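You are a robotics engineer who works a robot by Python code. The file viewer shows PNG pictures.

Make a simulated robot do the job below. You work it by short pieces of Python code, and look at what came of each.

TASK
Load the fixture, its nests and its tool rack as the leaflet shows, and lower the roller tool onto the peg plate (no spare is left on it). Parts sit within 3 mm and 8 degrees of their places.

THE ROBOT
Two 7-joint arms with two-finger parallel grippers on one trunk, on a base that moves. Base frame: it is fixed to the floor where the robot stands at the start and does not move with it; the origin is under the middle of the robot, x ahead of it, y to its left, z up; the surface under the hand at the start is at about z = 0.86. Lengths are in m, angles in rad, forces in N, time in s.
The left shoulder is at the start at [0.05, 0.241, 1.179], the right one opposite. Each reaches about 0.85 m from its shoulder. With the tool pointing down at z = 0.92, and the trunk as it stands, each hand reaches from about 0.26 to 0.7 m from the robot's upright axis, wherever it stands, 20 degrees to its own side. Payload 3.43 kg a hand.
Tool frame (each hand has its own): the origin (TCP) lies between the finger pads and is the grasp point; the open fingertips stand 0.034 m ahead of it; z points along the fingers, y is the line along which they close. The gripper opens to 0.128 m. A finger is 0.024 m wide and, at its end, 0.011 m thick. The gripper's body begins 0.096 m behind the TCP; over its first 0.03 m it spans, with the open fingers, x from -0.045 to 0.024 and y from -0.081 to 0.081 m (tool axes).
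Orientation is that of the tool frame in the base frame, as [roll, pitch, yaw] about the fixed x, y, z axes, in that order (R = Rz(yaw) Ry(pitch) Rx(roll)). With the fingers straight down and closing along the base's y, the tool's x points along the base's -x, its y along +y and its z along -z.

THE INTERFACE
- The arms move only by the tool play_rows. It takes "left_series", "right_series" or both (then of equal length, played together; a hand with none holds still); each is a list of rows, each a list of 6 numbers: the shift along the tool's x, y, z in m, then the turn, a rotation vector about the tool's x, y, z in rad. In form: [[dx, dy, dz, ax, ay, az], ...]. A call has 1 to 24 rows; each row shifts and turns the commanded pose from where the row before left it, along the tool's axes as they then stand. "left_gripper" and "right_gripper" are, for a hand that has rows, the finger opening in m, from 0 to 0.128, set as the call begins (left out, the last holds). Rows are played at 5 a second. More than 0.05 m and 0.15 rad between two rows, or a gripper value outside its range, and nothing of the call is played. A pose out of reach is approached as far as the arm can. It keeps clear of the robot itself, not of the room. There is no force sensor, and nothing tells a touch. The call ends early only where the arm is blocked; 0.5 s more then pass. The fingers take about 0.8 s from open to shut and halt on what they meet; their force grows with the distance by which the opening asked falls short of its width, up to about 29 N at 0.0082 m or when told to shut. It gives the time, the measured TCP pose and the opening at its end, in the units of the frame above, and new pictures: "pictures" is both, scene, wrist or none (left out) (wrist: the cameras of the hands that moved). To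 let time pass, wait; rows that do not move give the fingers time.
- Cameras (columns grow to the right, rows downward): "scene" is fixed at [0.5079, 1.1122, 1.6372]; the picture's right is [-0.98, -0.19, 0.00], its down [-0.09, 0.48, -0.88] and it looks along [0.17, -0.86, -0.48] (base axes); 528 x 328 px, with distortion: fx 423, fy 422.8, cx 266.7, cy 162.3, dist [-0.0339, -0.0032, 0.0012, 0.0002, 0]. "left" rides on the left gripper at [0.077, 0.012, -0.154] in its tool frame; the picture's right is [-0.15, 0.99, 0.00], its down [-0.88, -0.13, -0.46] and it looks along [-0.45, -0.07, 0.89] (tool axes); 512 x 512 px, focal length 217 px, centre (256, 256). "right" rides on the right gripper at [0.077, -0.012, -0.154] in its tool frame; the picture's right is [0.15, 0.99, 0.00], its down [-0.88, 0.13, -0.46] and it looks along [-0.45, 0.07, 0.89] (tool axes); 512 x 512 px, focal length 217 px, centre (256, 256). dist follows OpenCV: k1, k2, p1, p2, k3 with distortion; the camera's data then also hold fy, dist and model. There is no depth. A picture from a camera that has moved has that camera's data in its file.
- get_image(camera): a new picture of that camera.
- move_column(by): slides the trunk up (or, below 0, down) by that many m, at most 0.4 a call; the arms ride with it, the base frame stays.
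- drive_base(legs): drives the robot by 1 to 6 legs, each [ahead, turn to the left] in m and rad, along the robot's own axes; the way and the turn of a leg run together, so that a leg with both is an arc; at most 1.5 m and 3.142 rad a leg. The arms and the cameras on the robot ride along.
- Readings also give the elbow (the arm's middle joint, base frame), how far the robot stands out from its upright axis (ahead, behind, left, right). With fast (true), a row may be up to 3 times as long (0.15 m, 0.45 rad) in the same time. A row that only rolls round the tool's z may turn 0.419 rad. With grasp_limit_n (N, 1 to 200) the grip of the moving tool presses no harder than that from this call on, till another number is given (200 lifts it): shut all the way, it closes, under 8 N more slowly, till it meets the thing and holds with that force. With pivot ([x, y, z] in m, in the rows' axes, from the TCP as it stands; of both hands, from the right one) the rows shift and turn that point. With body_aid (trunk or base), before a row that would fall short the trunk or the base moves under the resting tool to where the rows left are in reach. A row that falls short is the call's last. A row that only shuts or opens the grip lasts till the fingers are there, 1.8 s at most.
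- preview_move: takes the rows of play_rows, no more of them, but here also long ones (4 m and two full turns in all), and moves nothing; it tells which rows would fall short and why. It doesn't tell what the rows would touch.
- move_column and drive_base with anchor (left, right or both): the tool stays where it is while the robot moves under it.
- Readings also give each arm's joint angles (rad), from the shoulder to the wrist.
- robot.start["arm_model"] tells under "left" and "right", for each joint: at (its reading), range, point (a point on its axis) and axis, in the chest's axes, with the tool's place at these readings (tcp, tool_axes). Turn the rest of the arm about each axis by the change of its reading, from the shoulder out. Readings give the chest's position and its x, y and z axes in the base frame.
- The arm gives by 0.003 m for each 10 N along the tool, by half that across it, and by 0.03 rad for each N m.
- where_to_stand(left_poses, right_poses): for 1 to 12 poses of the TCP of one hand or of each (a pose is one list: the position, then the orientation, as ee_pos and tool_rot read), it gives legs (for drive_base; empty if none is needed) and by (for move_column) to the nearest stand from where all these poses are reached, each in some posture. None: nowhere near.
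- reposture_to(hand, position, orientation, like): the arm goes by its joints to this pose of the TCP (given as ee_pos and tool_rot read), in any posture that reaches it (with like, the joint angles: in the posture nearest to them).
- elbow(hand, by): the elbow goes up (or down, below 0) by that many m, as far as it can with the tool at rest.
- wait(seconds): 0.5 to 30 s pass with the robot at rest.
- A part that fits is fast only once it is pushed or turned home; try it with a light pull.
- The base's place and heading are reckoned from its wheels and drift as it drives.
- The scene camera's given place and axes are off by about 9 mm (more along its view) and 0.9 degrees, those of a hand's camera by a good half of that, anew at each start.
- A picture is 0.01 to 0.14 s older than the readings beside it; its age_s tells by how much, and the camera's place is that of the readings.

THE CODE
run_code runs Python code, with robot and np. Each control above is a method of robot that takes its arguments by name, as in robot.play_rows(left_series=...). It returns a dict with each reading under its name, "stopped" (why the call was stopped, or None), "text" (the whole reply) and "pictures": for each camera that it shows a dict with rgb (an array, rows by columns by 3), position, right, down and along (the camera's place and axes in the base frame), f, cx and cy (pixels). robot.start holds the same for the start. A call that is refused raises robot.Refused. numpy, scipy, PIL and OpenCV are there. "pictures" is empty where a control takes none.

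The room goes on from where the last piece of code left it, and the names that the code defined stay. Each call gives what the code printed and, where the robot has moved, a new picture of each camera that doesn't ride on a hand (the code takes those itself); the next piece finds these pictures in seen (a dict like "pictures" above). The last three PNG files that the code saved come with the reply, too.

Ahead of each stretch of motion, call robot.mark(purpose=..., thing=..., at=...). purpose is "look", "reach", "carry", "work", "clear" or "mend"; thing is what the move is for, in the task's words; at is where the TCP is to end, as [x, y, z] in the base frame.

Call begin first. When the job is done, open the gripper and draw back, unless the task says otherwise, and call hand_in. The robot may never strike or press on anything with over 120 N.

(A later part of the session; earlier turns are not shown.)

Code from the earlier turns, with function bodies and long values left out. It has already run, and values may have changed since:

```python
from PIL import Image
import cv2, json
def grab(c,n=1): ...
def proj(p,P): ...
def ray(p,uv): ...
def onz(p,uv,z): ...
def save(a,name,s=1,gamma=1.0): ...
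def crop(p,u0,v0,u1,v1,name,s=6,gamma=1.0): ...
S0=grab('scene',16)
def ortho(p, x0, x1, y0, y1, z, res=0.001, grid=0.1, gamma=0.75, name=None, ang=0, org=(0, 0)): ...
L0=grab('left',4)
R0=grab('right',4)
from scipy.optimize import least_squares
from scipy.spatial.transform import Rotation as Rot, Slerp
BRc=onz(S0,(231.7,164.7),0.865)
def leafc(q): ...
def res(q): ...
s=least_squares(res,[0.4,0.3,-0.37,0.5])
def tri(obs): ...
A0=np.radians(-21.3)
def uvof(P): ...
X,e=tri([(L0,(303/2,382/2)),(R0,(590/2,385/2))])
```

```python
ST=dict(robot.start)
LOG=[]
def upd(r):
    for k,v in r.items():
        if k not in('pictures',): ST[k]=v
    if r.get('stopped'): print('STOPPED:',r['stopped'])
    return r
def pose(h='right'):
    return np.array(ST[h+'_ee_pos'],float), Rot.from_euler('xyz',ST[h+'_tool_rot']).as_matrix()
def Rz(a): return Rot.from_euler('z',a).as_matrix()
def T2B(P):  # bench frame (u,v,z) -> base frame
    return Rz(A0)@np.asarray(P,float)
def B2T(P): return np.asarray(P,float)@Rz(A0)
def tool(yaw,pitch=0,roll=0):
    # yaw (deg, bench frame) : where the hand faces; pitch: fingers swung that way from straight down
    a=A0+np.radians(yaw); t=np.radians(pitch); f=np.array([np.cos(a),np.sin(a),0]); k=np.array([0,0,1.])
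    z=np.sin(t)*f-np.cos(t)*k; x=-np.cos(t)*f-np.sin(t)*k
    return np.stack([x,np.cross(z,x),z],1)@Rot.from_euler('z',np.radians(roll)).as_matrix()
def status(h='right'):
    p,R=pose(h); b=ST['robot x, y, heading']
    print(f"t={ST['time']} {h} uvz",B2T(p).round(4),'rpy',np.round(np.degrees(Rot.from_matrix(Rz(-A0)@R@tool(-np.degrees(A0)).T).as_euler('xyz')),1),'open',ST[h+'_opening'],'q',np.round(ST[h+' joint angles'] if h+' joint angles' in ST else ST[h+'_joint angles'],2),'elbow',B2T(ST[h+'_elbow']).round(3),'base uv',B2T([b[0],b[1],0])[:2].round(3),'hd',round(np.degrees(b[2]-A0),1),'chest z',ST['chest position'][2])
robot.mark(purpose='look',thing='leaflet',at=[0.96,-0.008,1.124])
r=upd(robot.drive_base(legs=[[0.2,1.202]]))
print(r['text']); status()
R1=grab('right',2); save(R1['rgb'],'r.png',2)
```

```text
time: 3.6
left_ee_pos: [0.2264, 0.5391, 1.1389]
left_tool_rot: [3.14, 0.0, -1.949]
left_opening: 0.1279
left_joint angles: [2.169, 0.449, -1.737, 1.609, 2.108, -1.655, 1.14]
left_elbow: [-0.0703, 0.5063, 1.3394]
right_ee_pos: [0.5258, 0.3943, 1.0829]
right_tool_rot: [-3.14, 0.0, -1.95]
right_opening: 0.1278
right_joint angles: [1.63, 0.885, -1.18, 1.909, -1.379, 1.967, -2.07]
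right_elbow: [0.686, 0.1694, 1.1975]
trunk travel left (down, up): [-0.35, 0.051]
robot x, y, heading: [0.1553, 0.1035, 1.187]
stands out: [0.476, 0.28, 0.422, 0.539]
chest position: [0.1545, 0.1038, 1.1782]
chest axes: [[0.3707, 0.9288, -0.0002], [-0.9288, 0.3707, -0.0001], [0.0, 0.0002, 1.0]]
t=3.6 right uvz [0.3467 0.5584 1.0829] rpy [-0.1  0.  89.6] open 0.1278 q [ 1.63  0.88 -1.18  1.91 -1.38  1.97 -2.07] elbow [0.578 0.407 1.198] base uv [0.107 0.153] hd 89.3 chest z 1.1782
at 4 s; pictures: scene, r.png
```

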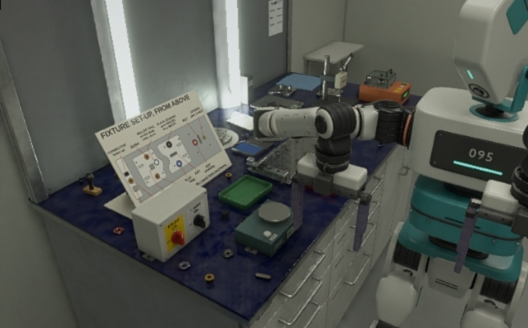

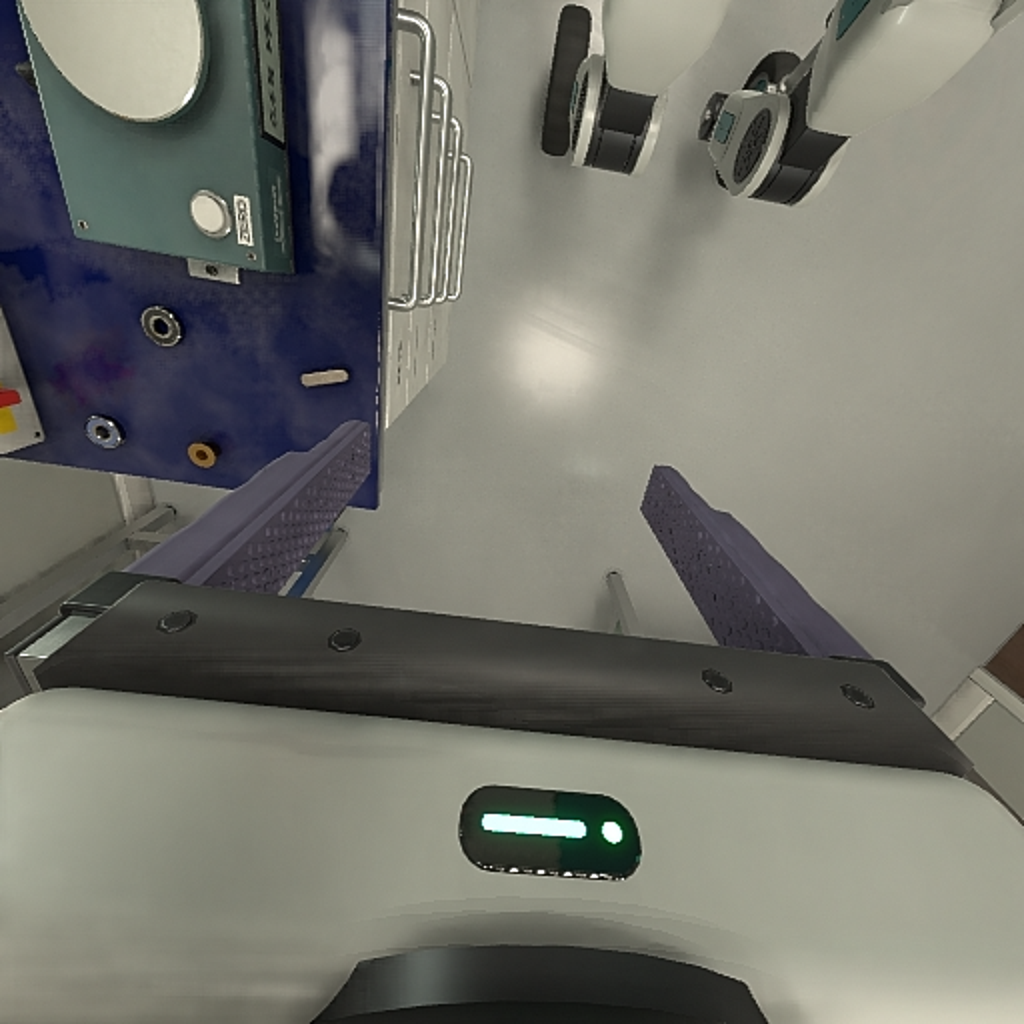

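```python
from scipy.interpolate import PchipInterpolator
CMD={}
def cur(h='right'):
    return CMD[h] if h in CMD else pose(h)
def plan(wps,h='right',vmax=0.045,wmax=0.135,start=None,ease=True,minrows=1):
    # wps: list of (pos,R) in base frame; smooth path through them
    p0,R0=start if start is not None else cur(h)
    Ps=[p0]+[np.asarray(w[0],float) for w in wps]; Rs=[R0]+[w[1] for w in wps]
    RR=Rot.from_matrix(np.array(Rs))
    d=[max(np.linalg.norm(Ps[i+1]-Ps[i])/vmax,(RR[i].inv()*RR[i+1]).magnitude()/wmax,1e-3) for i in range(len(wps))]
    s=np.r_[0,np.cumsum(d)]
    fp=PchipInterpolator(s,np.array(Ps)) if len(wps)>1 else (lambda t: Ps[0]+np.outer(np.asarray(t)/s[-1],Ps[1]-Ps[0]))
    fr=Slerp(s,RR)
    tt=np.linspace(0,s[-1],400); PP=fp(tt); QQ=fr(np.clip(tt,0,s[-1]))
    dd=np.maximum(np.linalg.norm(np.diff(PP,axis=0),axis=1)/vmax,(QQ[:-1].inv()*QQ[1:]).magnitude()/wmax)+1e-9
    c=np.r_[0,np.cumsum(dd)]; L=c[-1]
    n=max(minrows,int(np.ceil(L+(1.5 if ease and L>0.8 else 0)-1e-6)))
    w=np.ones(n)
    if ease and n>=3: w[0]=0.5; w[-1]=0.35; w[-2]=min(w[-2],0.75)
    ts=np.interp(np.cumsum(w)/w.sum()*L,c,tt)
    P=fp(ts); Q=fr(np.clip(ts,0,s[-1])).as_matrix()
    rows=[];p,R=p0,R0
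    for a,b in zip(P,Q):
        rows.append([float(x) for x in np.r_[R.T@(a-p),Rot.from_matrix(R.T@b).as_rotvec()]]); p,R=a,b
    return rows,list(zip(P,Q))
def go(wps,h='right',grip=None,vmax=0.045,wmax=0.135,ease=True,minrows=1,quiet=False,**kw):
    rows,ps=plan(wps,h,vmax,wmax,ease=ease,minrows=minrows)
    nc=int(np.ceil(len(rows)/24)); per=int(np.ceil(len(rows)/nc))
    for i in range(0,len(rows),per):
        a={h+'_series':rows[i:i+per]}
        if grip is not None and i==0: a[h+'_gripper']=grip
        r=upd(robot.play_rows(**a,**kw))
        tgt=ps[min(i+per,len(rows))-1]
        p,R=pose(h); e=np.linalg.norm(p-tgt[0]); ea=Rot.from_matrix(R.T@tgt[1]).magnitude()
        if r['stopped'] or e>0.008 or ea>0.05:
            print('!! off target',(B2T(p-tgt[0])*1000).round(1),ea,r['text'][:400]); CMD.pop(h,None); status(h); return False
        CMD[h]=tgt
    if not quiet: status(h); print('  rows',len(rows),'err mm',(B2T(p-tgt[0])*1000).round(1),'deg',np.degrees(B2T(Rot.from_matrix(R@tgt[1].T).as_rotvec())).round(2))
    return True
def prev(wps,h='right',start=None):
    rows,ps=plan(wps,h)
    if len(rows)>24: 
        k=len(rows)/22; rows,ps=plan(wps,h,0.045*k,0.135*k,ease=False)
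    r=robot.preview_move(**{h+'_series':rows}); print(len(rows),r['text']); return r
CMD.clear()
wp=[(T2B([0.62,0.50,1.15]),tool(45,25)),(T2B([0.89,0.341,1.128]),tool(1,55))]
_=prev(wp)
# bench edge heading from the last picture
E=B2T(onz(R1,np.array([[391/2,20/2],[383/2,300/2],[377/2,505/2],[20/2,458/2],[220/2,488/2]]),0.86)); print(E.round(3))
```

```text
16 every row is in reach
[[0.453 0.346 0.86 ]
 [0.457 0.502 0.86 ]
 [0.462 0.682 0.86 ]
 [0.784 0.678 0.86 ]
 [0.609 0.684 0.86 ]]
at 4 s; pictures: scene
```

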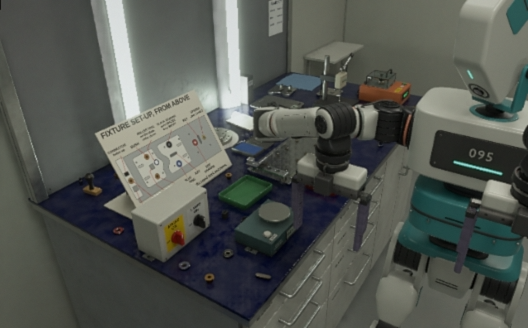

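```python
robot.mark(purpose='look',thing='leaflet',at=T2B([0.89,0.341,1.128]).tolist())
go(wp)
R2=grab('right',6); 
save(R2['rgb'][::-1,::-1],'r.png',3)
```

```text
t=8.3 right uvz [0.8899 0.342  1.1251] rpy [  0.1 -54.8   0.8] open 0.1278 q [ 1.62  2.1  -1.32  1.92 -2.42  1.58 -1.91] elbow [0.629 0.059 1.173] base uv [0.107 0.153] hd 89.4 chest z 1.1775
  rows 16 err mm [-0.1  1.  -2.9] deg [ 0.05  0.23 -0.11]
at 8 s; pictures: scene, r.png
```

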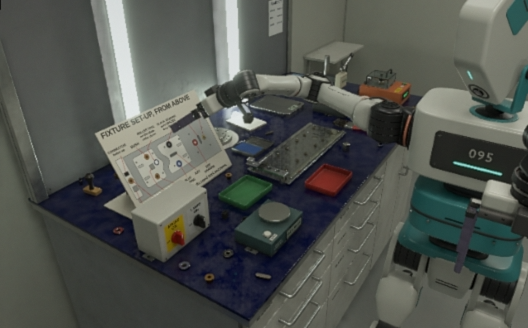

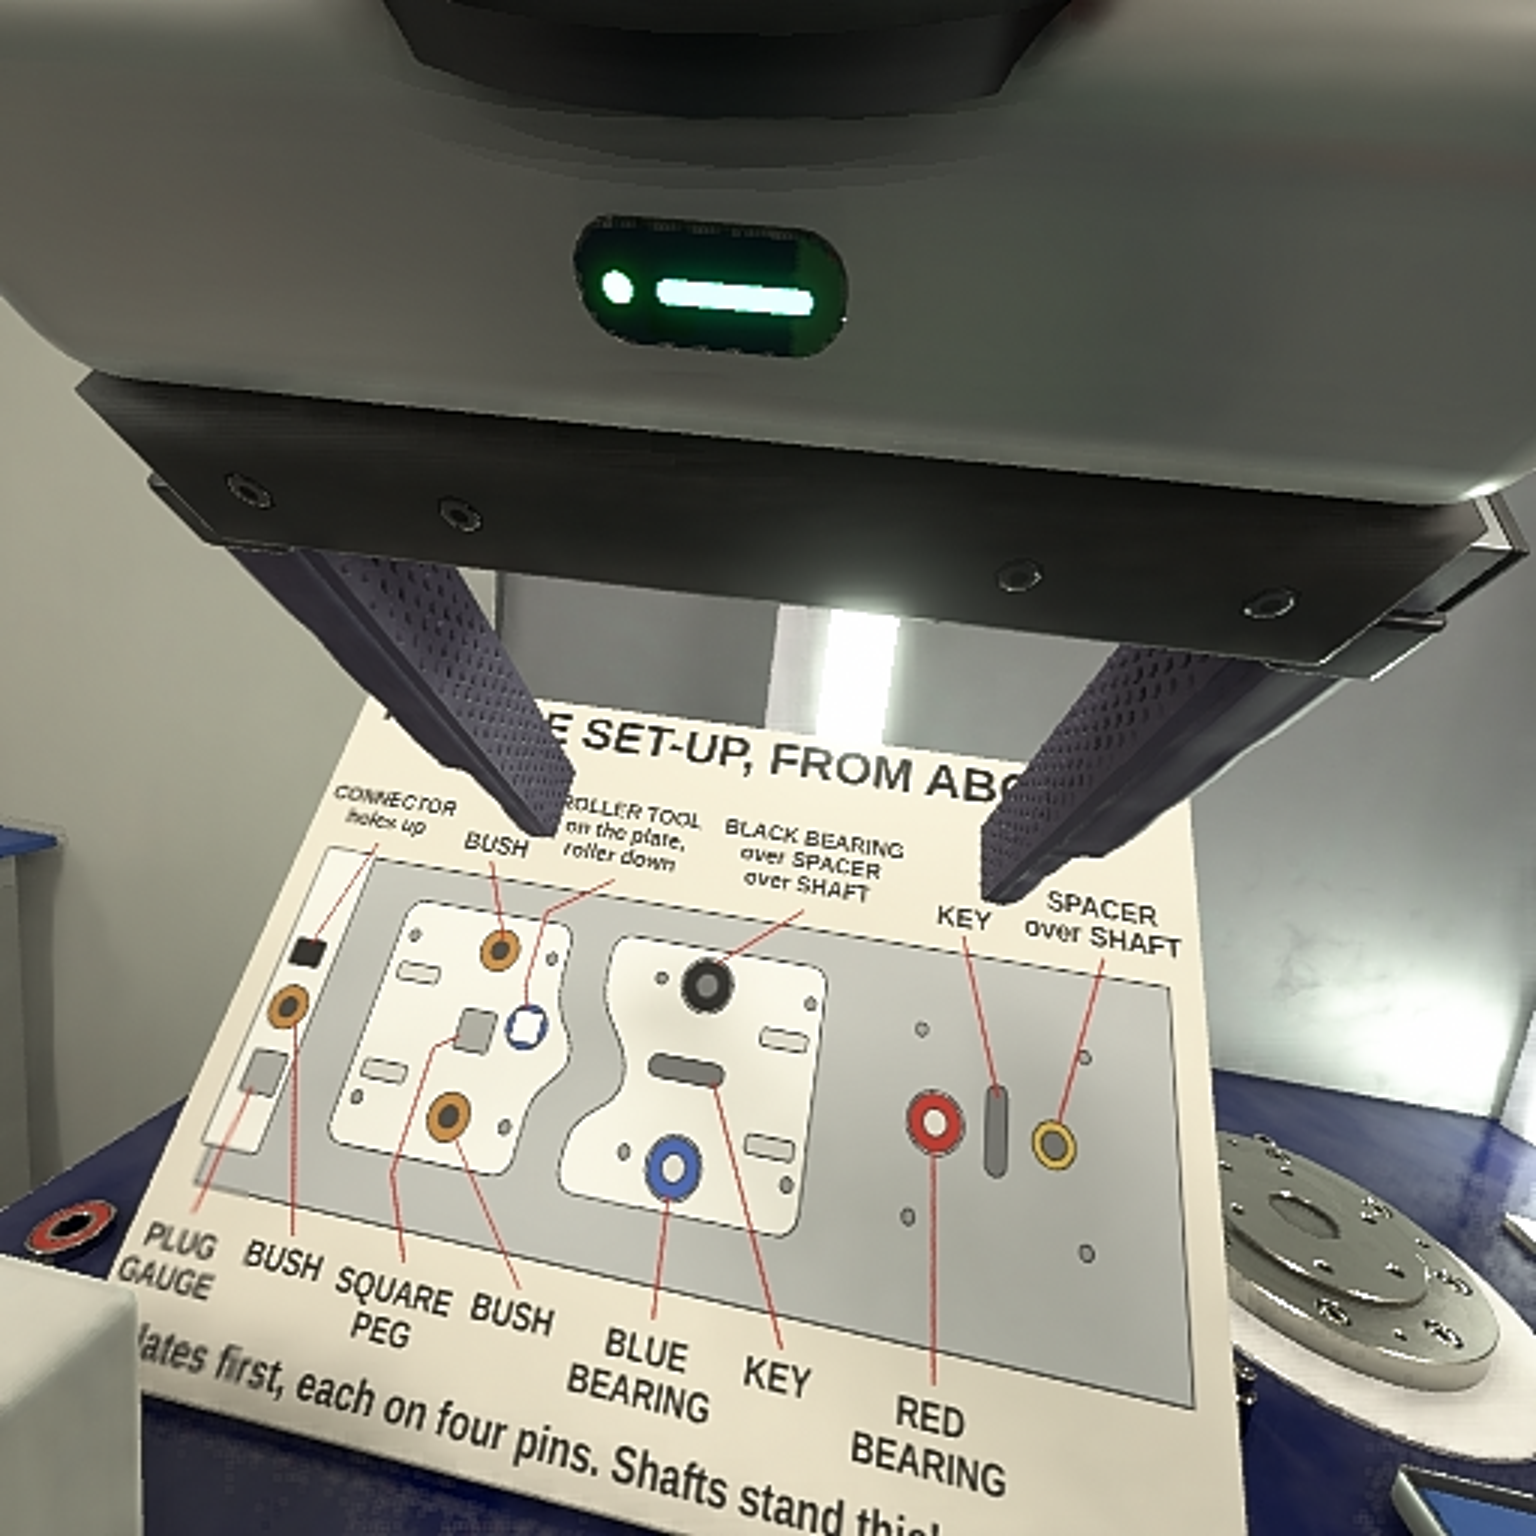

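```python
src=np.float32([[331,846],[1170,988],[1195,1409],[194,1185]])/3-0.5+1/6
W_,H_=1500,520
dst=np.float32([[50,260],[50+W_,260],[50+W_,260+H_],[50,260+H_]])
Hl=cv2.getPerspectiveTransform(src,dst)
w=cv2.warpPerspective(R2['rgb'][::-1,::-1].astype(np.float32),Hl,(1600,1000),flags=cv2.INTER_CUBIC); save(w,'leaf.png')
robot.mark(purpose='look',thing='leaflet',at=T2B([0.87,0.22,1.07]).tolist())
wp=[(T2B([0.86,0.22,1.08]),tool(0,30))]
go(wp)
R3=grab('right',4); 
save(R3['rgb'][::-1,::-1],'r.png',3)
```

```text
t=9.7 right uvz [0.8592 0.2189 1.0783] rpy [ -0.1 -30.1   0. ] open 0.1278 q [ 1.71  2.34 -1.26  1.82 -2.01  1.69 -2.24] elbow [ 5.82e-01 -1.00e-03  1.16e+00] base uv [0.107 0.153] hd 89.4 chest z 1.1797
  rows 5 err mm [-0.8 -1.1 -1.7] deg [-0.08 -0.14 -0.04]
at 10 s; pictures: scene, leaf.png, r.png
```

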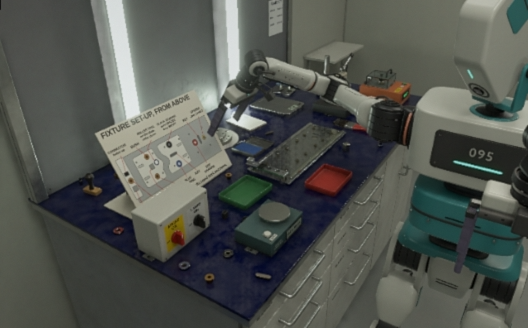

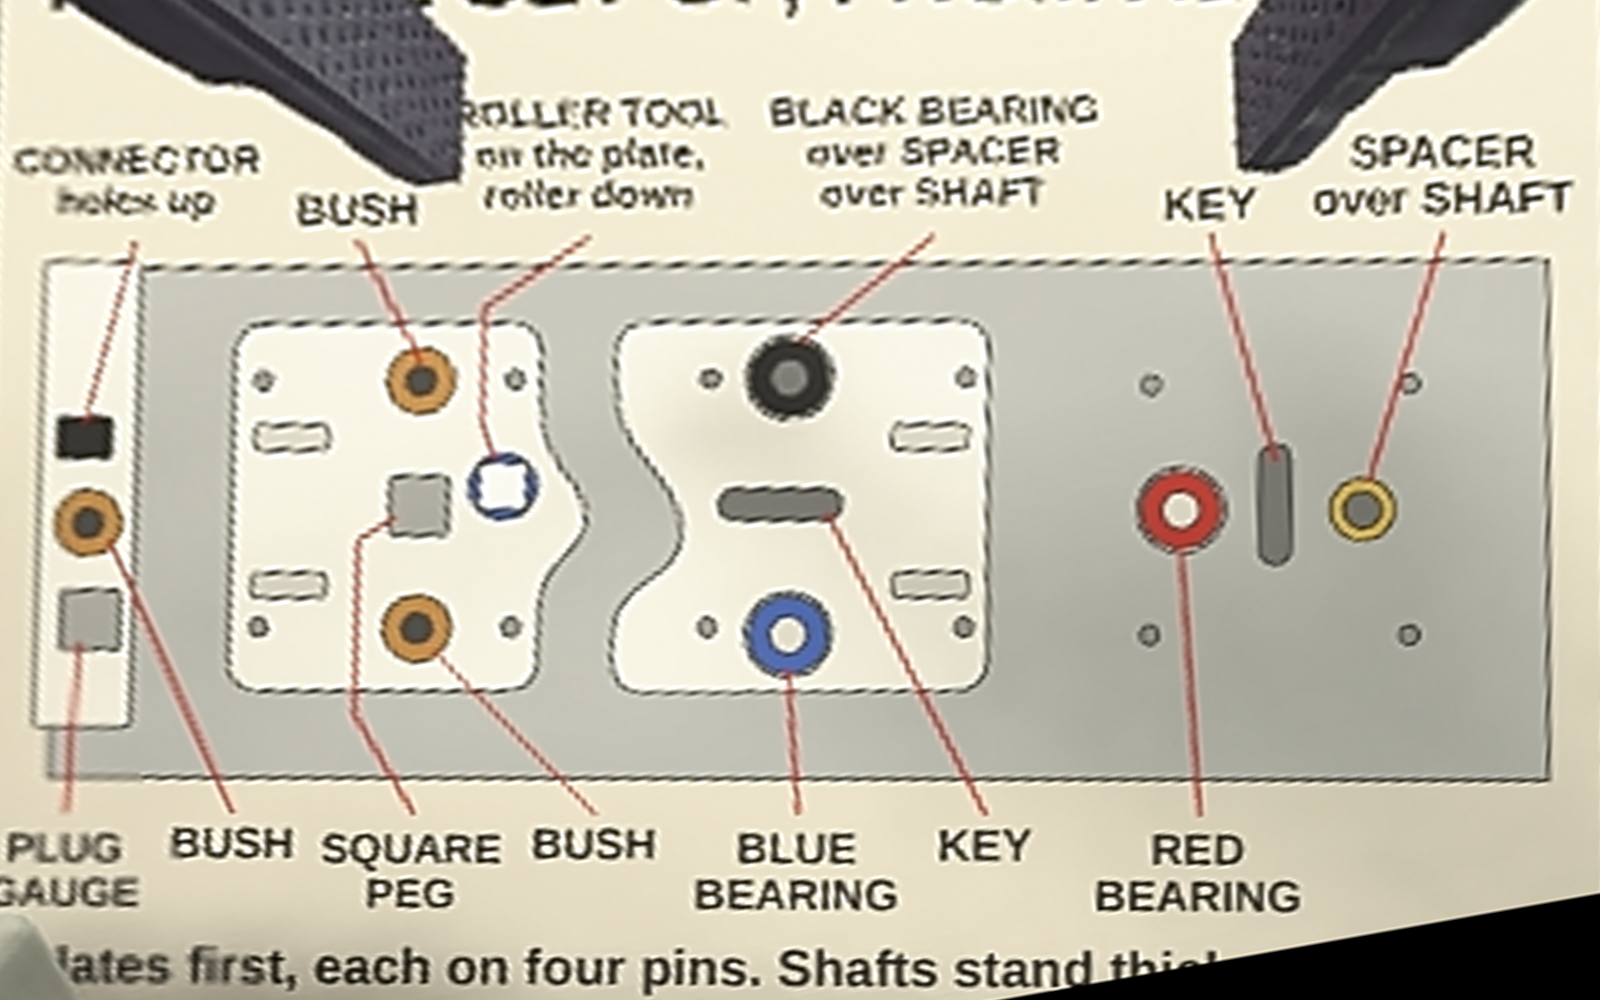

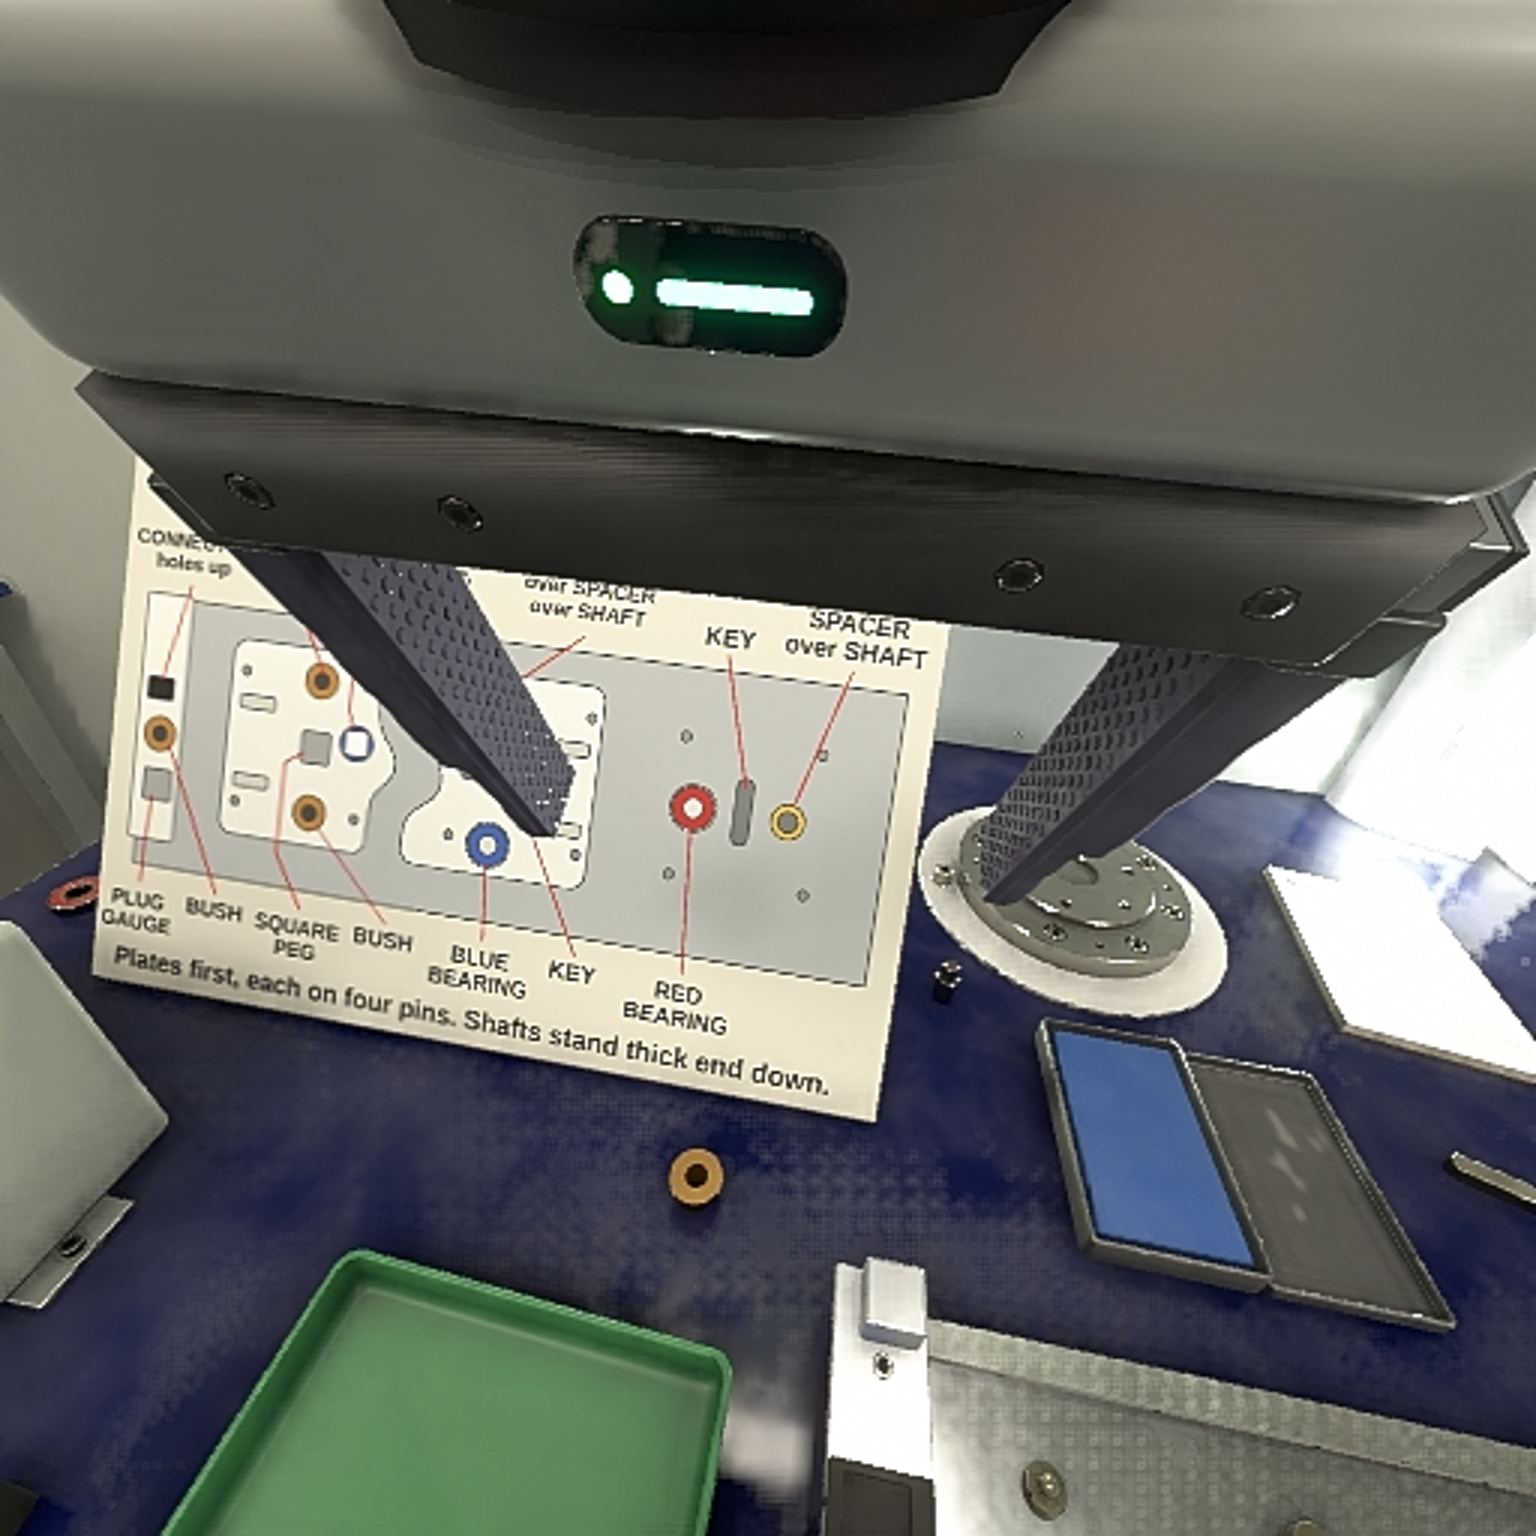

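```python
def drive(legs,**kw):
    r=upd(robot.drive_base(legs=legs,**kw)); CMD.clear(); status(); return r
def show(p,name='r.png',s=3,gamma=0.9): save(p['rgb'][::-1,::-1],name,s,gamma)
def top(p,u0,u1,v0,v1,z=0.86,res=0.0005,grid=0.05,name='o1.png',gamma=0.85): return ortho(p,u0,u1,v0,v1,z,res,grid,gamma,name,ang=A0)
robot.mark(purpose='look',thing='fixture',at=T2B([0.81,-0.03,1.06]).tolist())
go([(T2B([0.81,0.28,1.06]),tool(0,3))])
R4=grab('right',3); show(R4,'r0.png',2)
drive([[-0.31,0]])
R5=grab('right',6); show(R5)
_=top(R5,0.55,0.95,-0.35,0.25,0.875,0.0004)
```

```text
t=11.0 right uvz [0.8105 0.2821 1.0579] rpy [-0.  -3.  -0.2] open 0.1278 q [ 1.4   2.13 -1.15  1.52 -1.54  1.82 -2.17] elbow [0.621 0.052 1.212] base uv [0.107 0.153] hd 89.4 chest z 1.1793
  rows 5 err mm [ 0.5  2.1 -2.1] deg [-0.03 -0.04 -0.22]
t=13.5 right uvz [ 0.8083 -0.0417  1.0597] rpy [-0.1 -3.2 -0.4] open 0.1278 q [ 1.4   2.13 -1.16  1.52 -1.54  1.82 -2.17] elbow [ 0.617 -0.269  1.211] base uv [ 0.102 -0.168] hd 89.3 chest z 1.1788
at 13 s; pictures: scene, r0.png, r.png, o1.png
```

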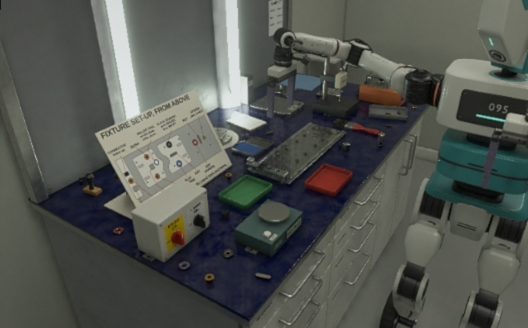

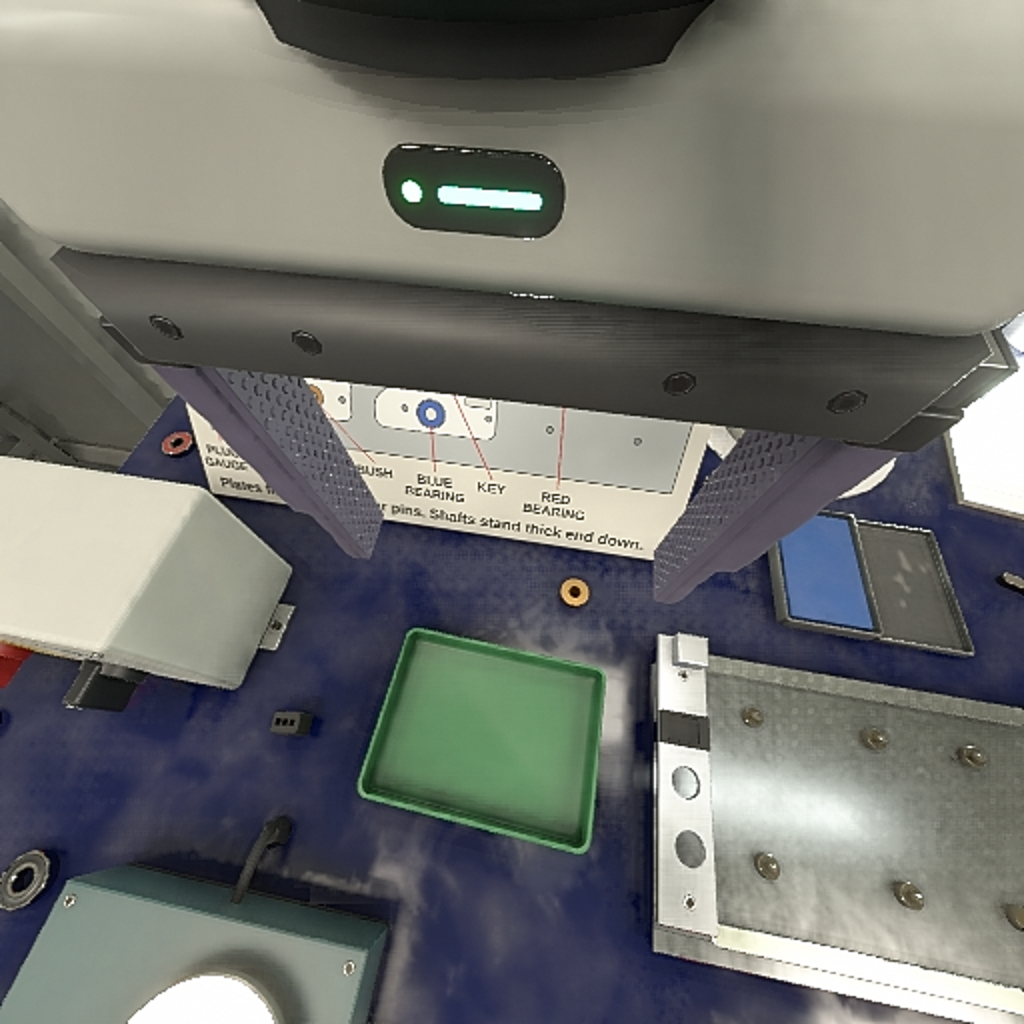

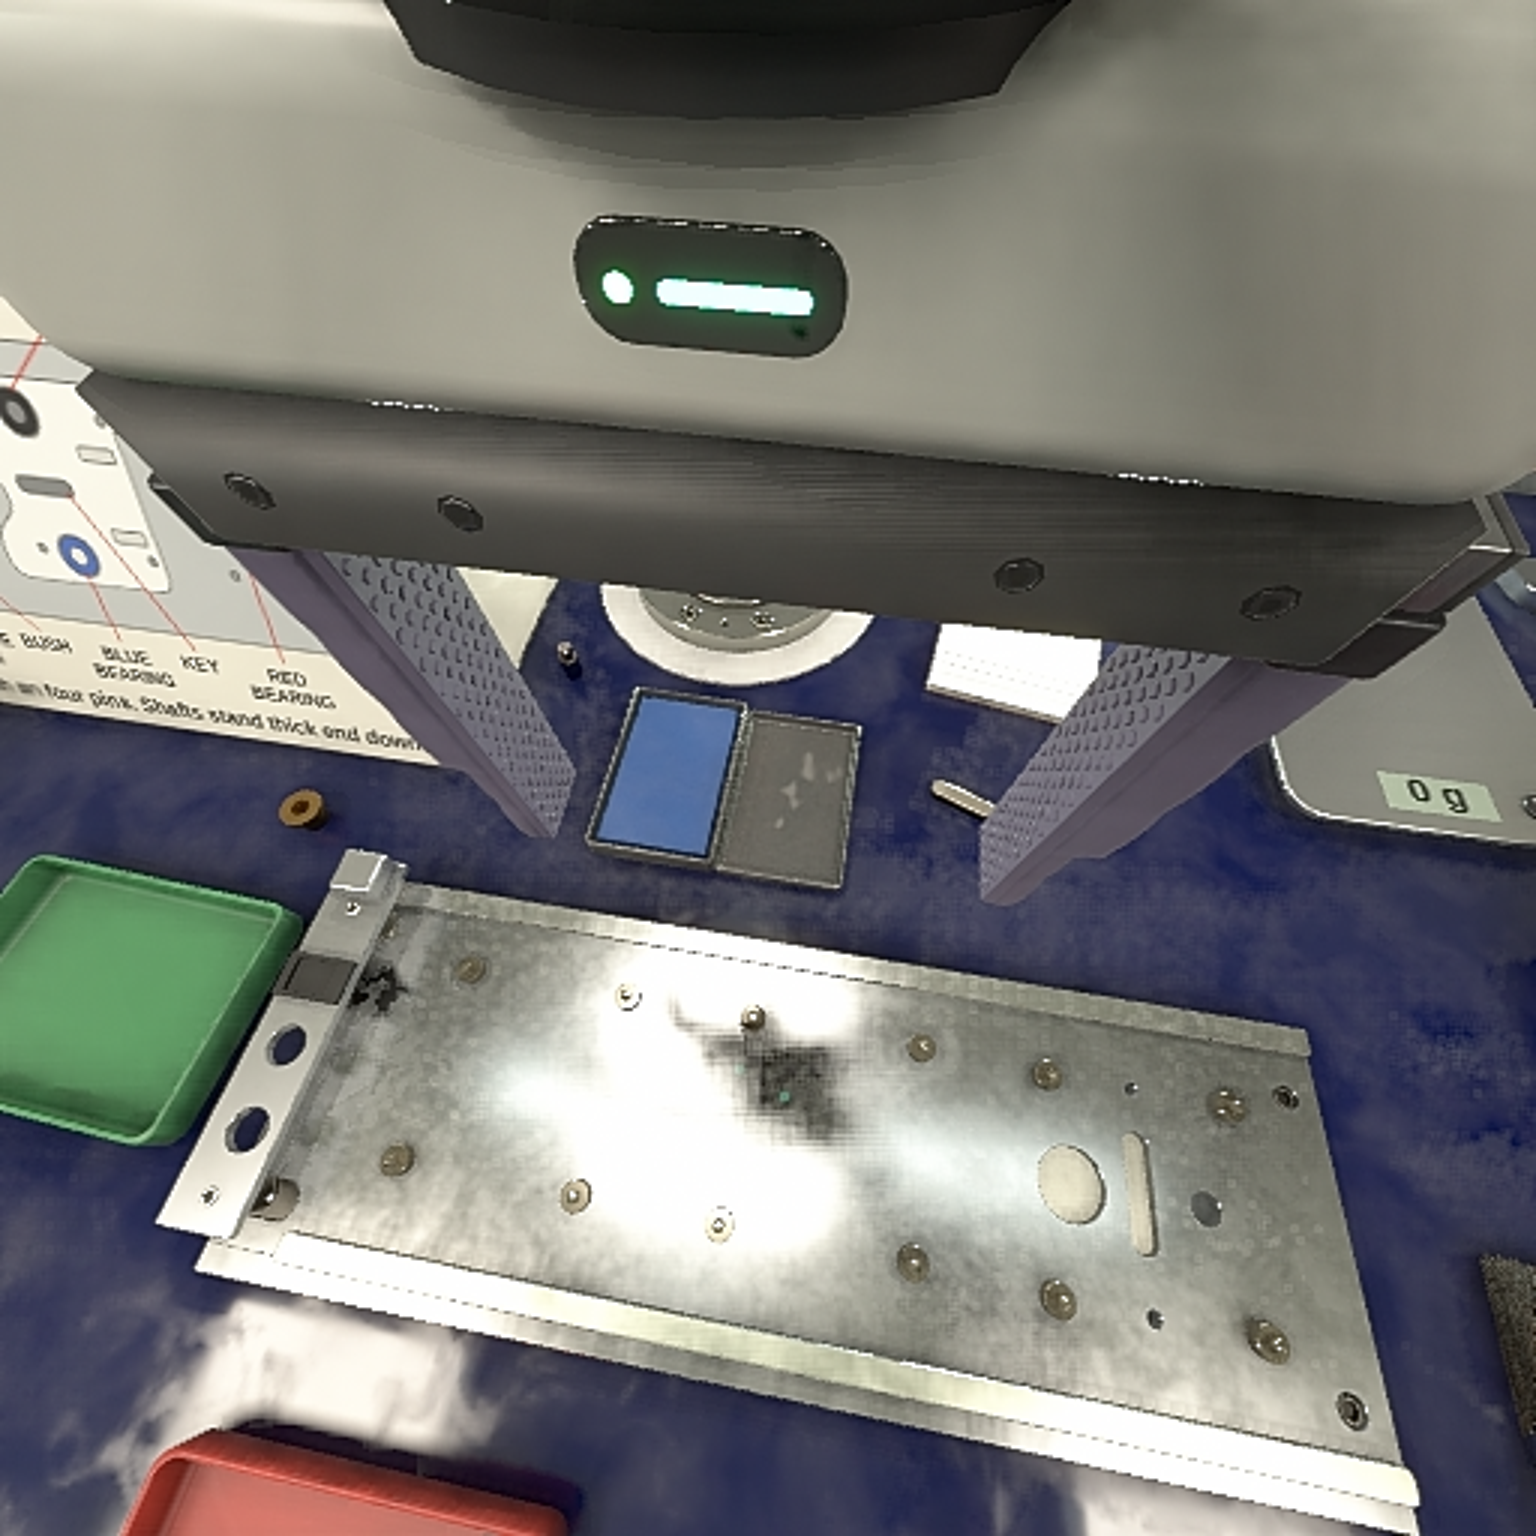

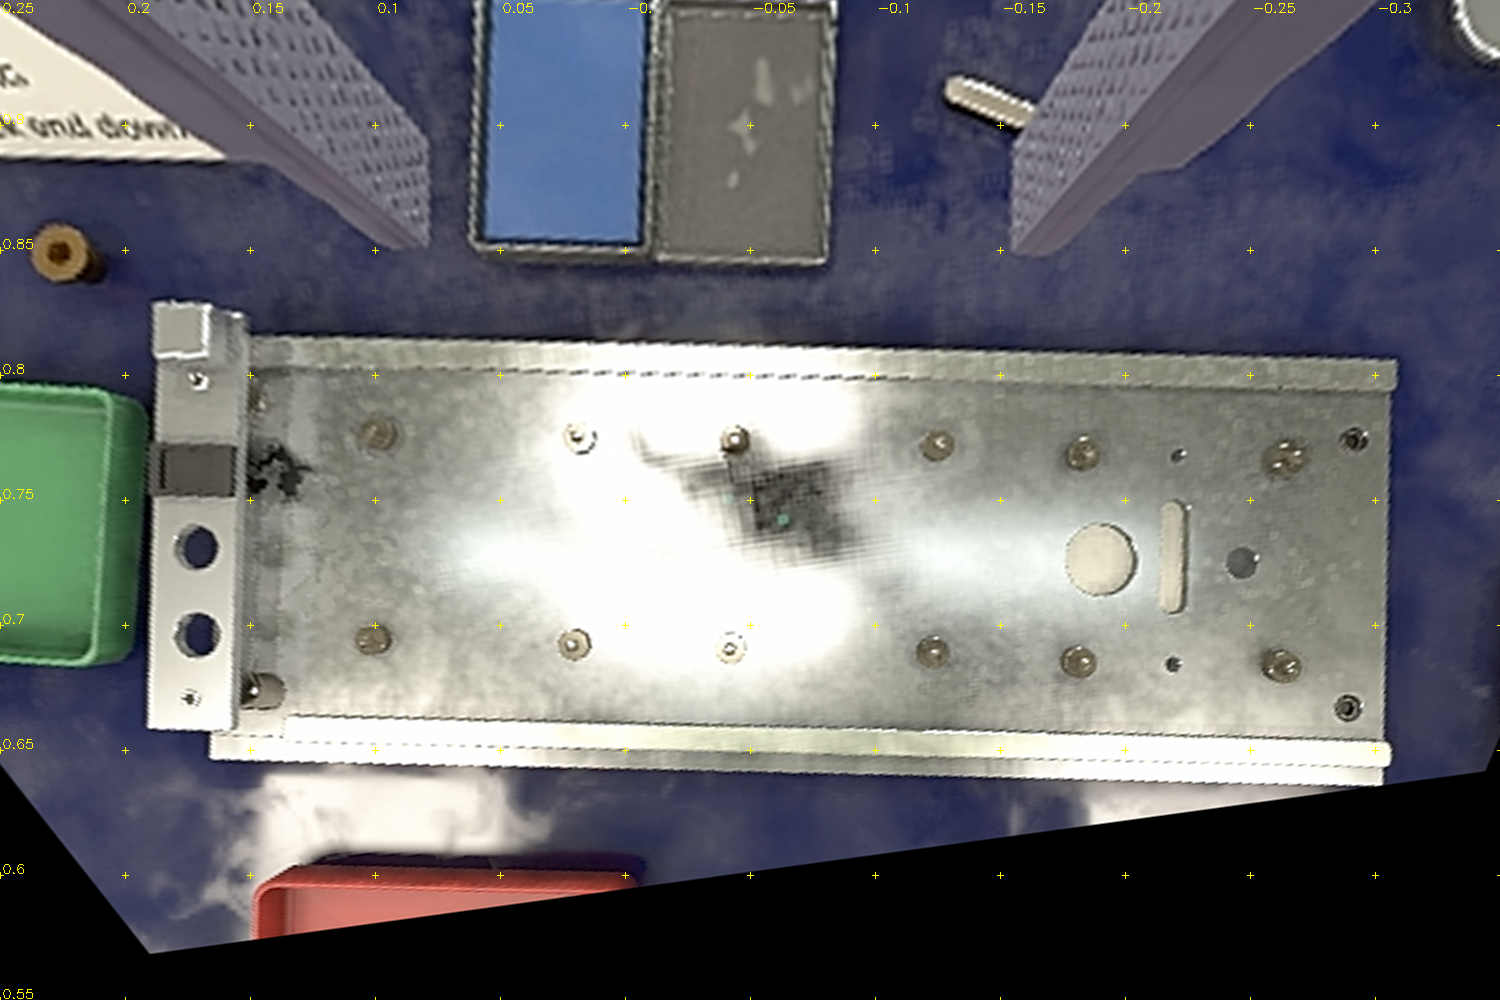

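```python
S1=grab('scene',12)
crop(S1,250,30,450,150,'sc1.png',8,0.7)
crop(S1,340,0,528,328,'sc2.png',4,0.7)
for n,uv,z in [('baseboard',(1260/3,472/3),0),('baseboard2',(1385/3,503/3),0),('tbl1',(913/3,170/3),0.75),('tbl2',(1000/3,190/3),0.75),('tbl3',(1088/3,137/3),0.75),('tbl4',(1010/3,125/3),0.75),('cab',(1213/3,640/3),0.0)]:
    print(n,B2T(onz(S0,uv,z)).round(2))
for n,uv in [('a',(614/2,575/2)),('b',(343/2,530/2)),('c',(172/2,512/2)),('d',(975/2,672/2)),('e',(925/2,735/2)),('f',(130/2,545/2)),('g',(0,310))]:
    print(n,B2T(onz(R1,uv,0)).round(2))
```

```text
baseboard [ 0.63 -2.03  0.  ]
baseboard2 [ 0.31 -2.03  0.  ]
tbl1 [ 1.6  -1.76  0.75]
tbl2 [ 1.33 -1.71  0.75]
tbl3 [ 1.34 -2.36  0.75]
tbl4 [ 1.6  -2.38  0.75]
cab [ 0.51 -1.18  0.  ]
a [-0.11  1.3   0.  ]
b [0.81 1.25 0.  ]
c [1.35 1.26 0.  ]
d [-1.63  1.56  0.  ]
e [-1.65  1.94  0.  ]
f [1.51 1.4  0.  ]
g [2.06 1.8  0.  ]
at 13 s; pictures: sc1.png, sc2.png
```

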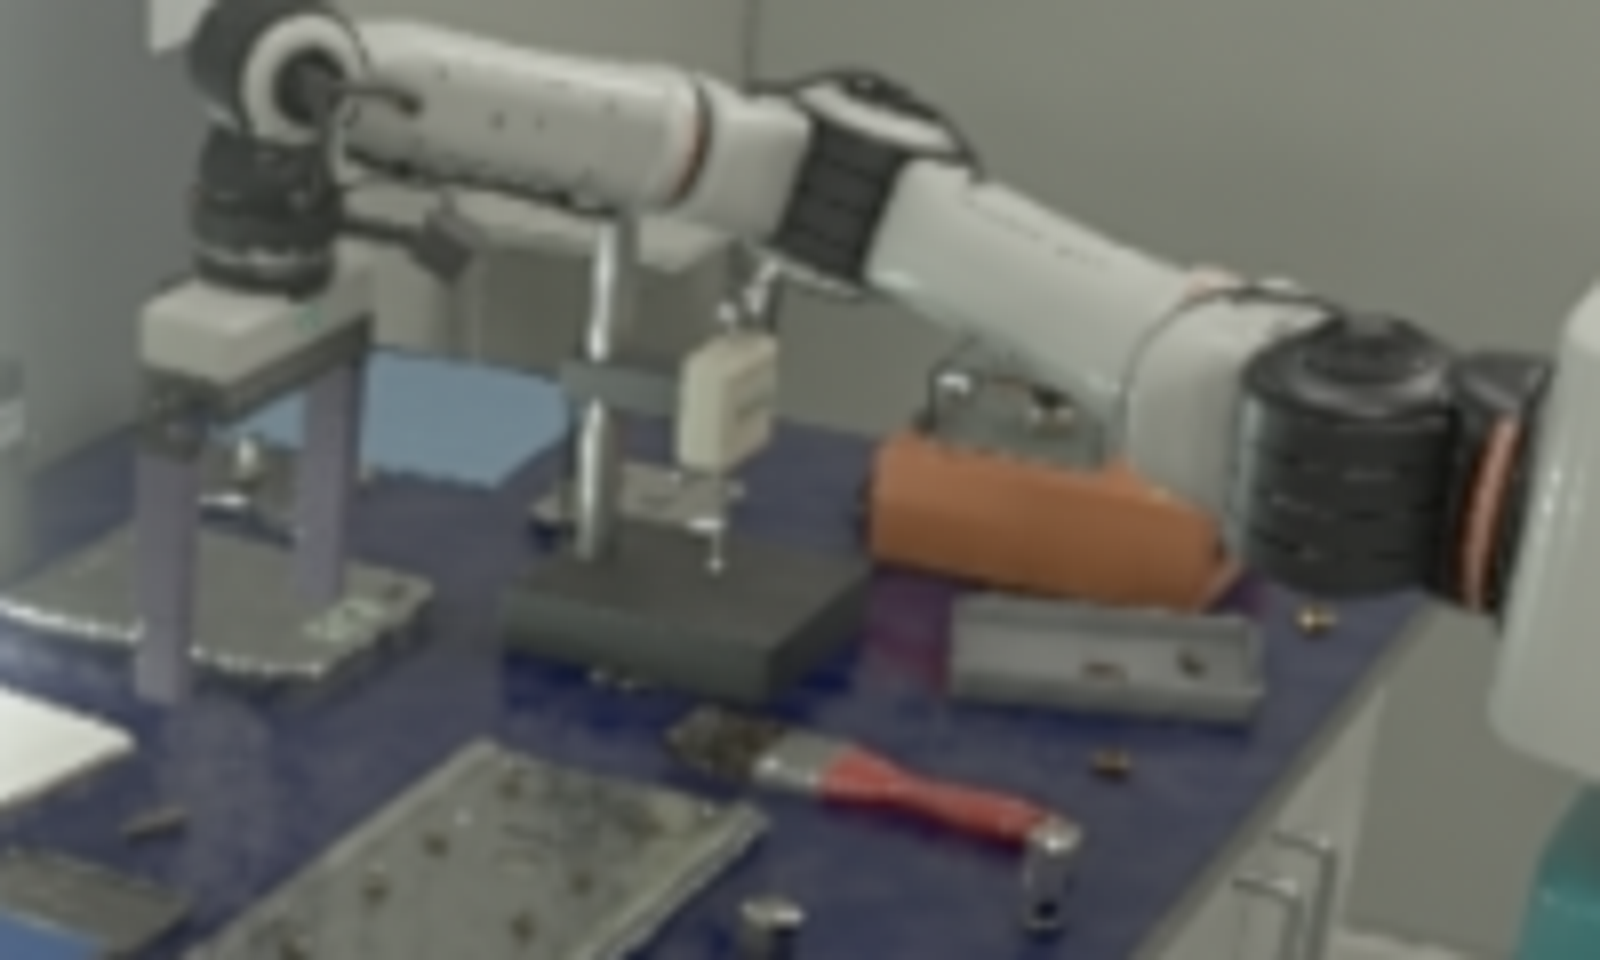

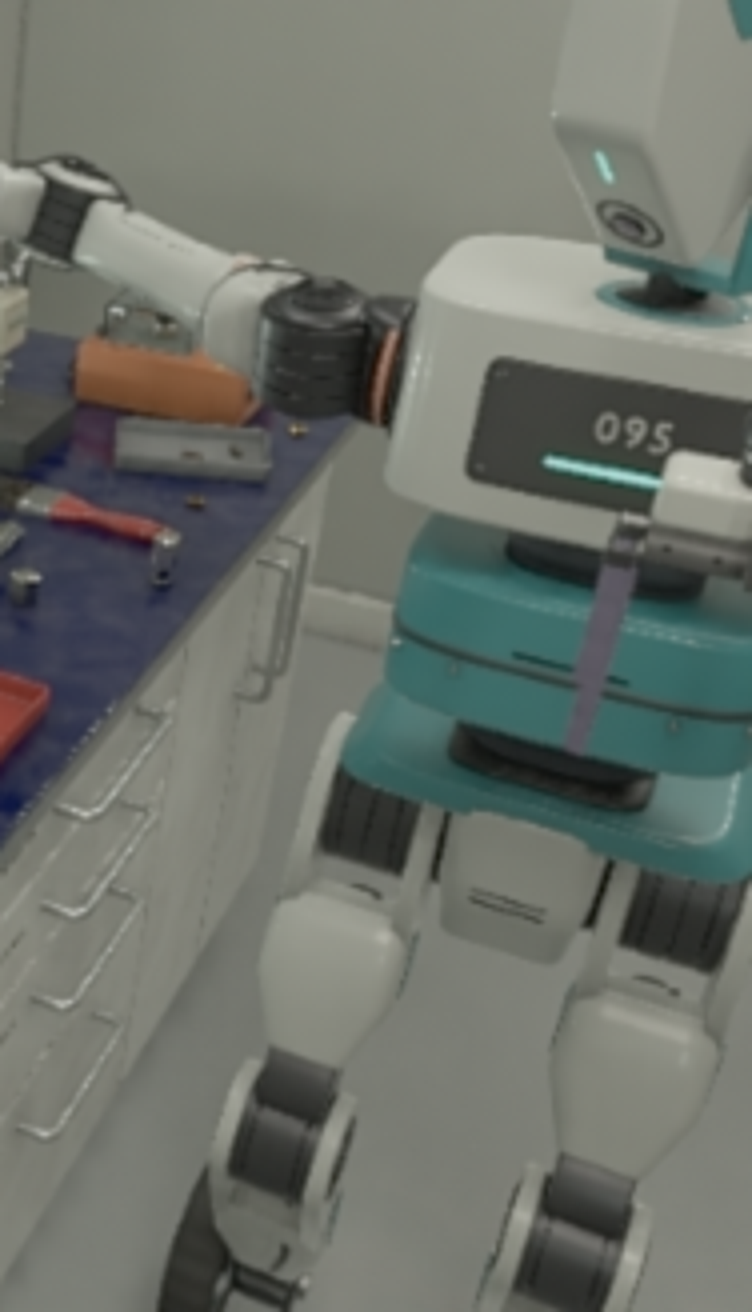

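```python
wp=[(T2B([0.80,-0.13,1.26]),tool(-35,25))]
prev(wp)
robot.mark(purpose='look',thing='plates',at=wp[0][0].tolist())
go(wp)
R6=grab('right',4); show(R6)
_=top(R6,0.4,1.4,-1.0,0.2,0.86,0.001,0.1)
```

```text
7 every row is in reach
t=15.3 right uvz [ 0.8009 -0.1294  1.2601] rpy [ -0.2 -24.8 -34.8] open 0.1278 q [ 0.84  2.45 -0.63  1.47 -1.49  1.95 -1.75] elbow [ 0.548 -0.285  1.342] base uv [ 0.102 -0.168] hd 89.3 chest z 1.178
  rows 7 err mm [0.9 0.6 0.1] deg [-0.01  0.31  0.09]
at 15 s; pictures: scene, r.png, o1.png
```

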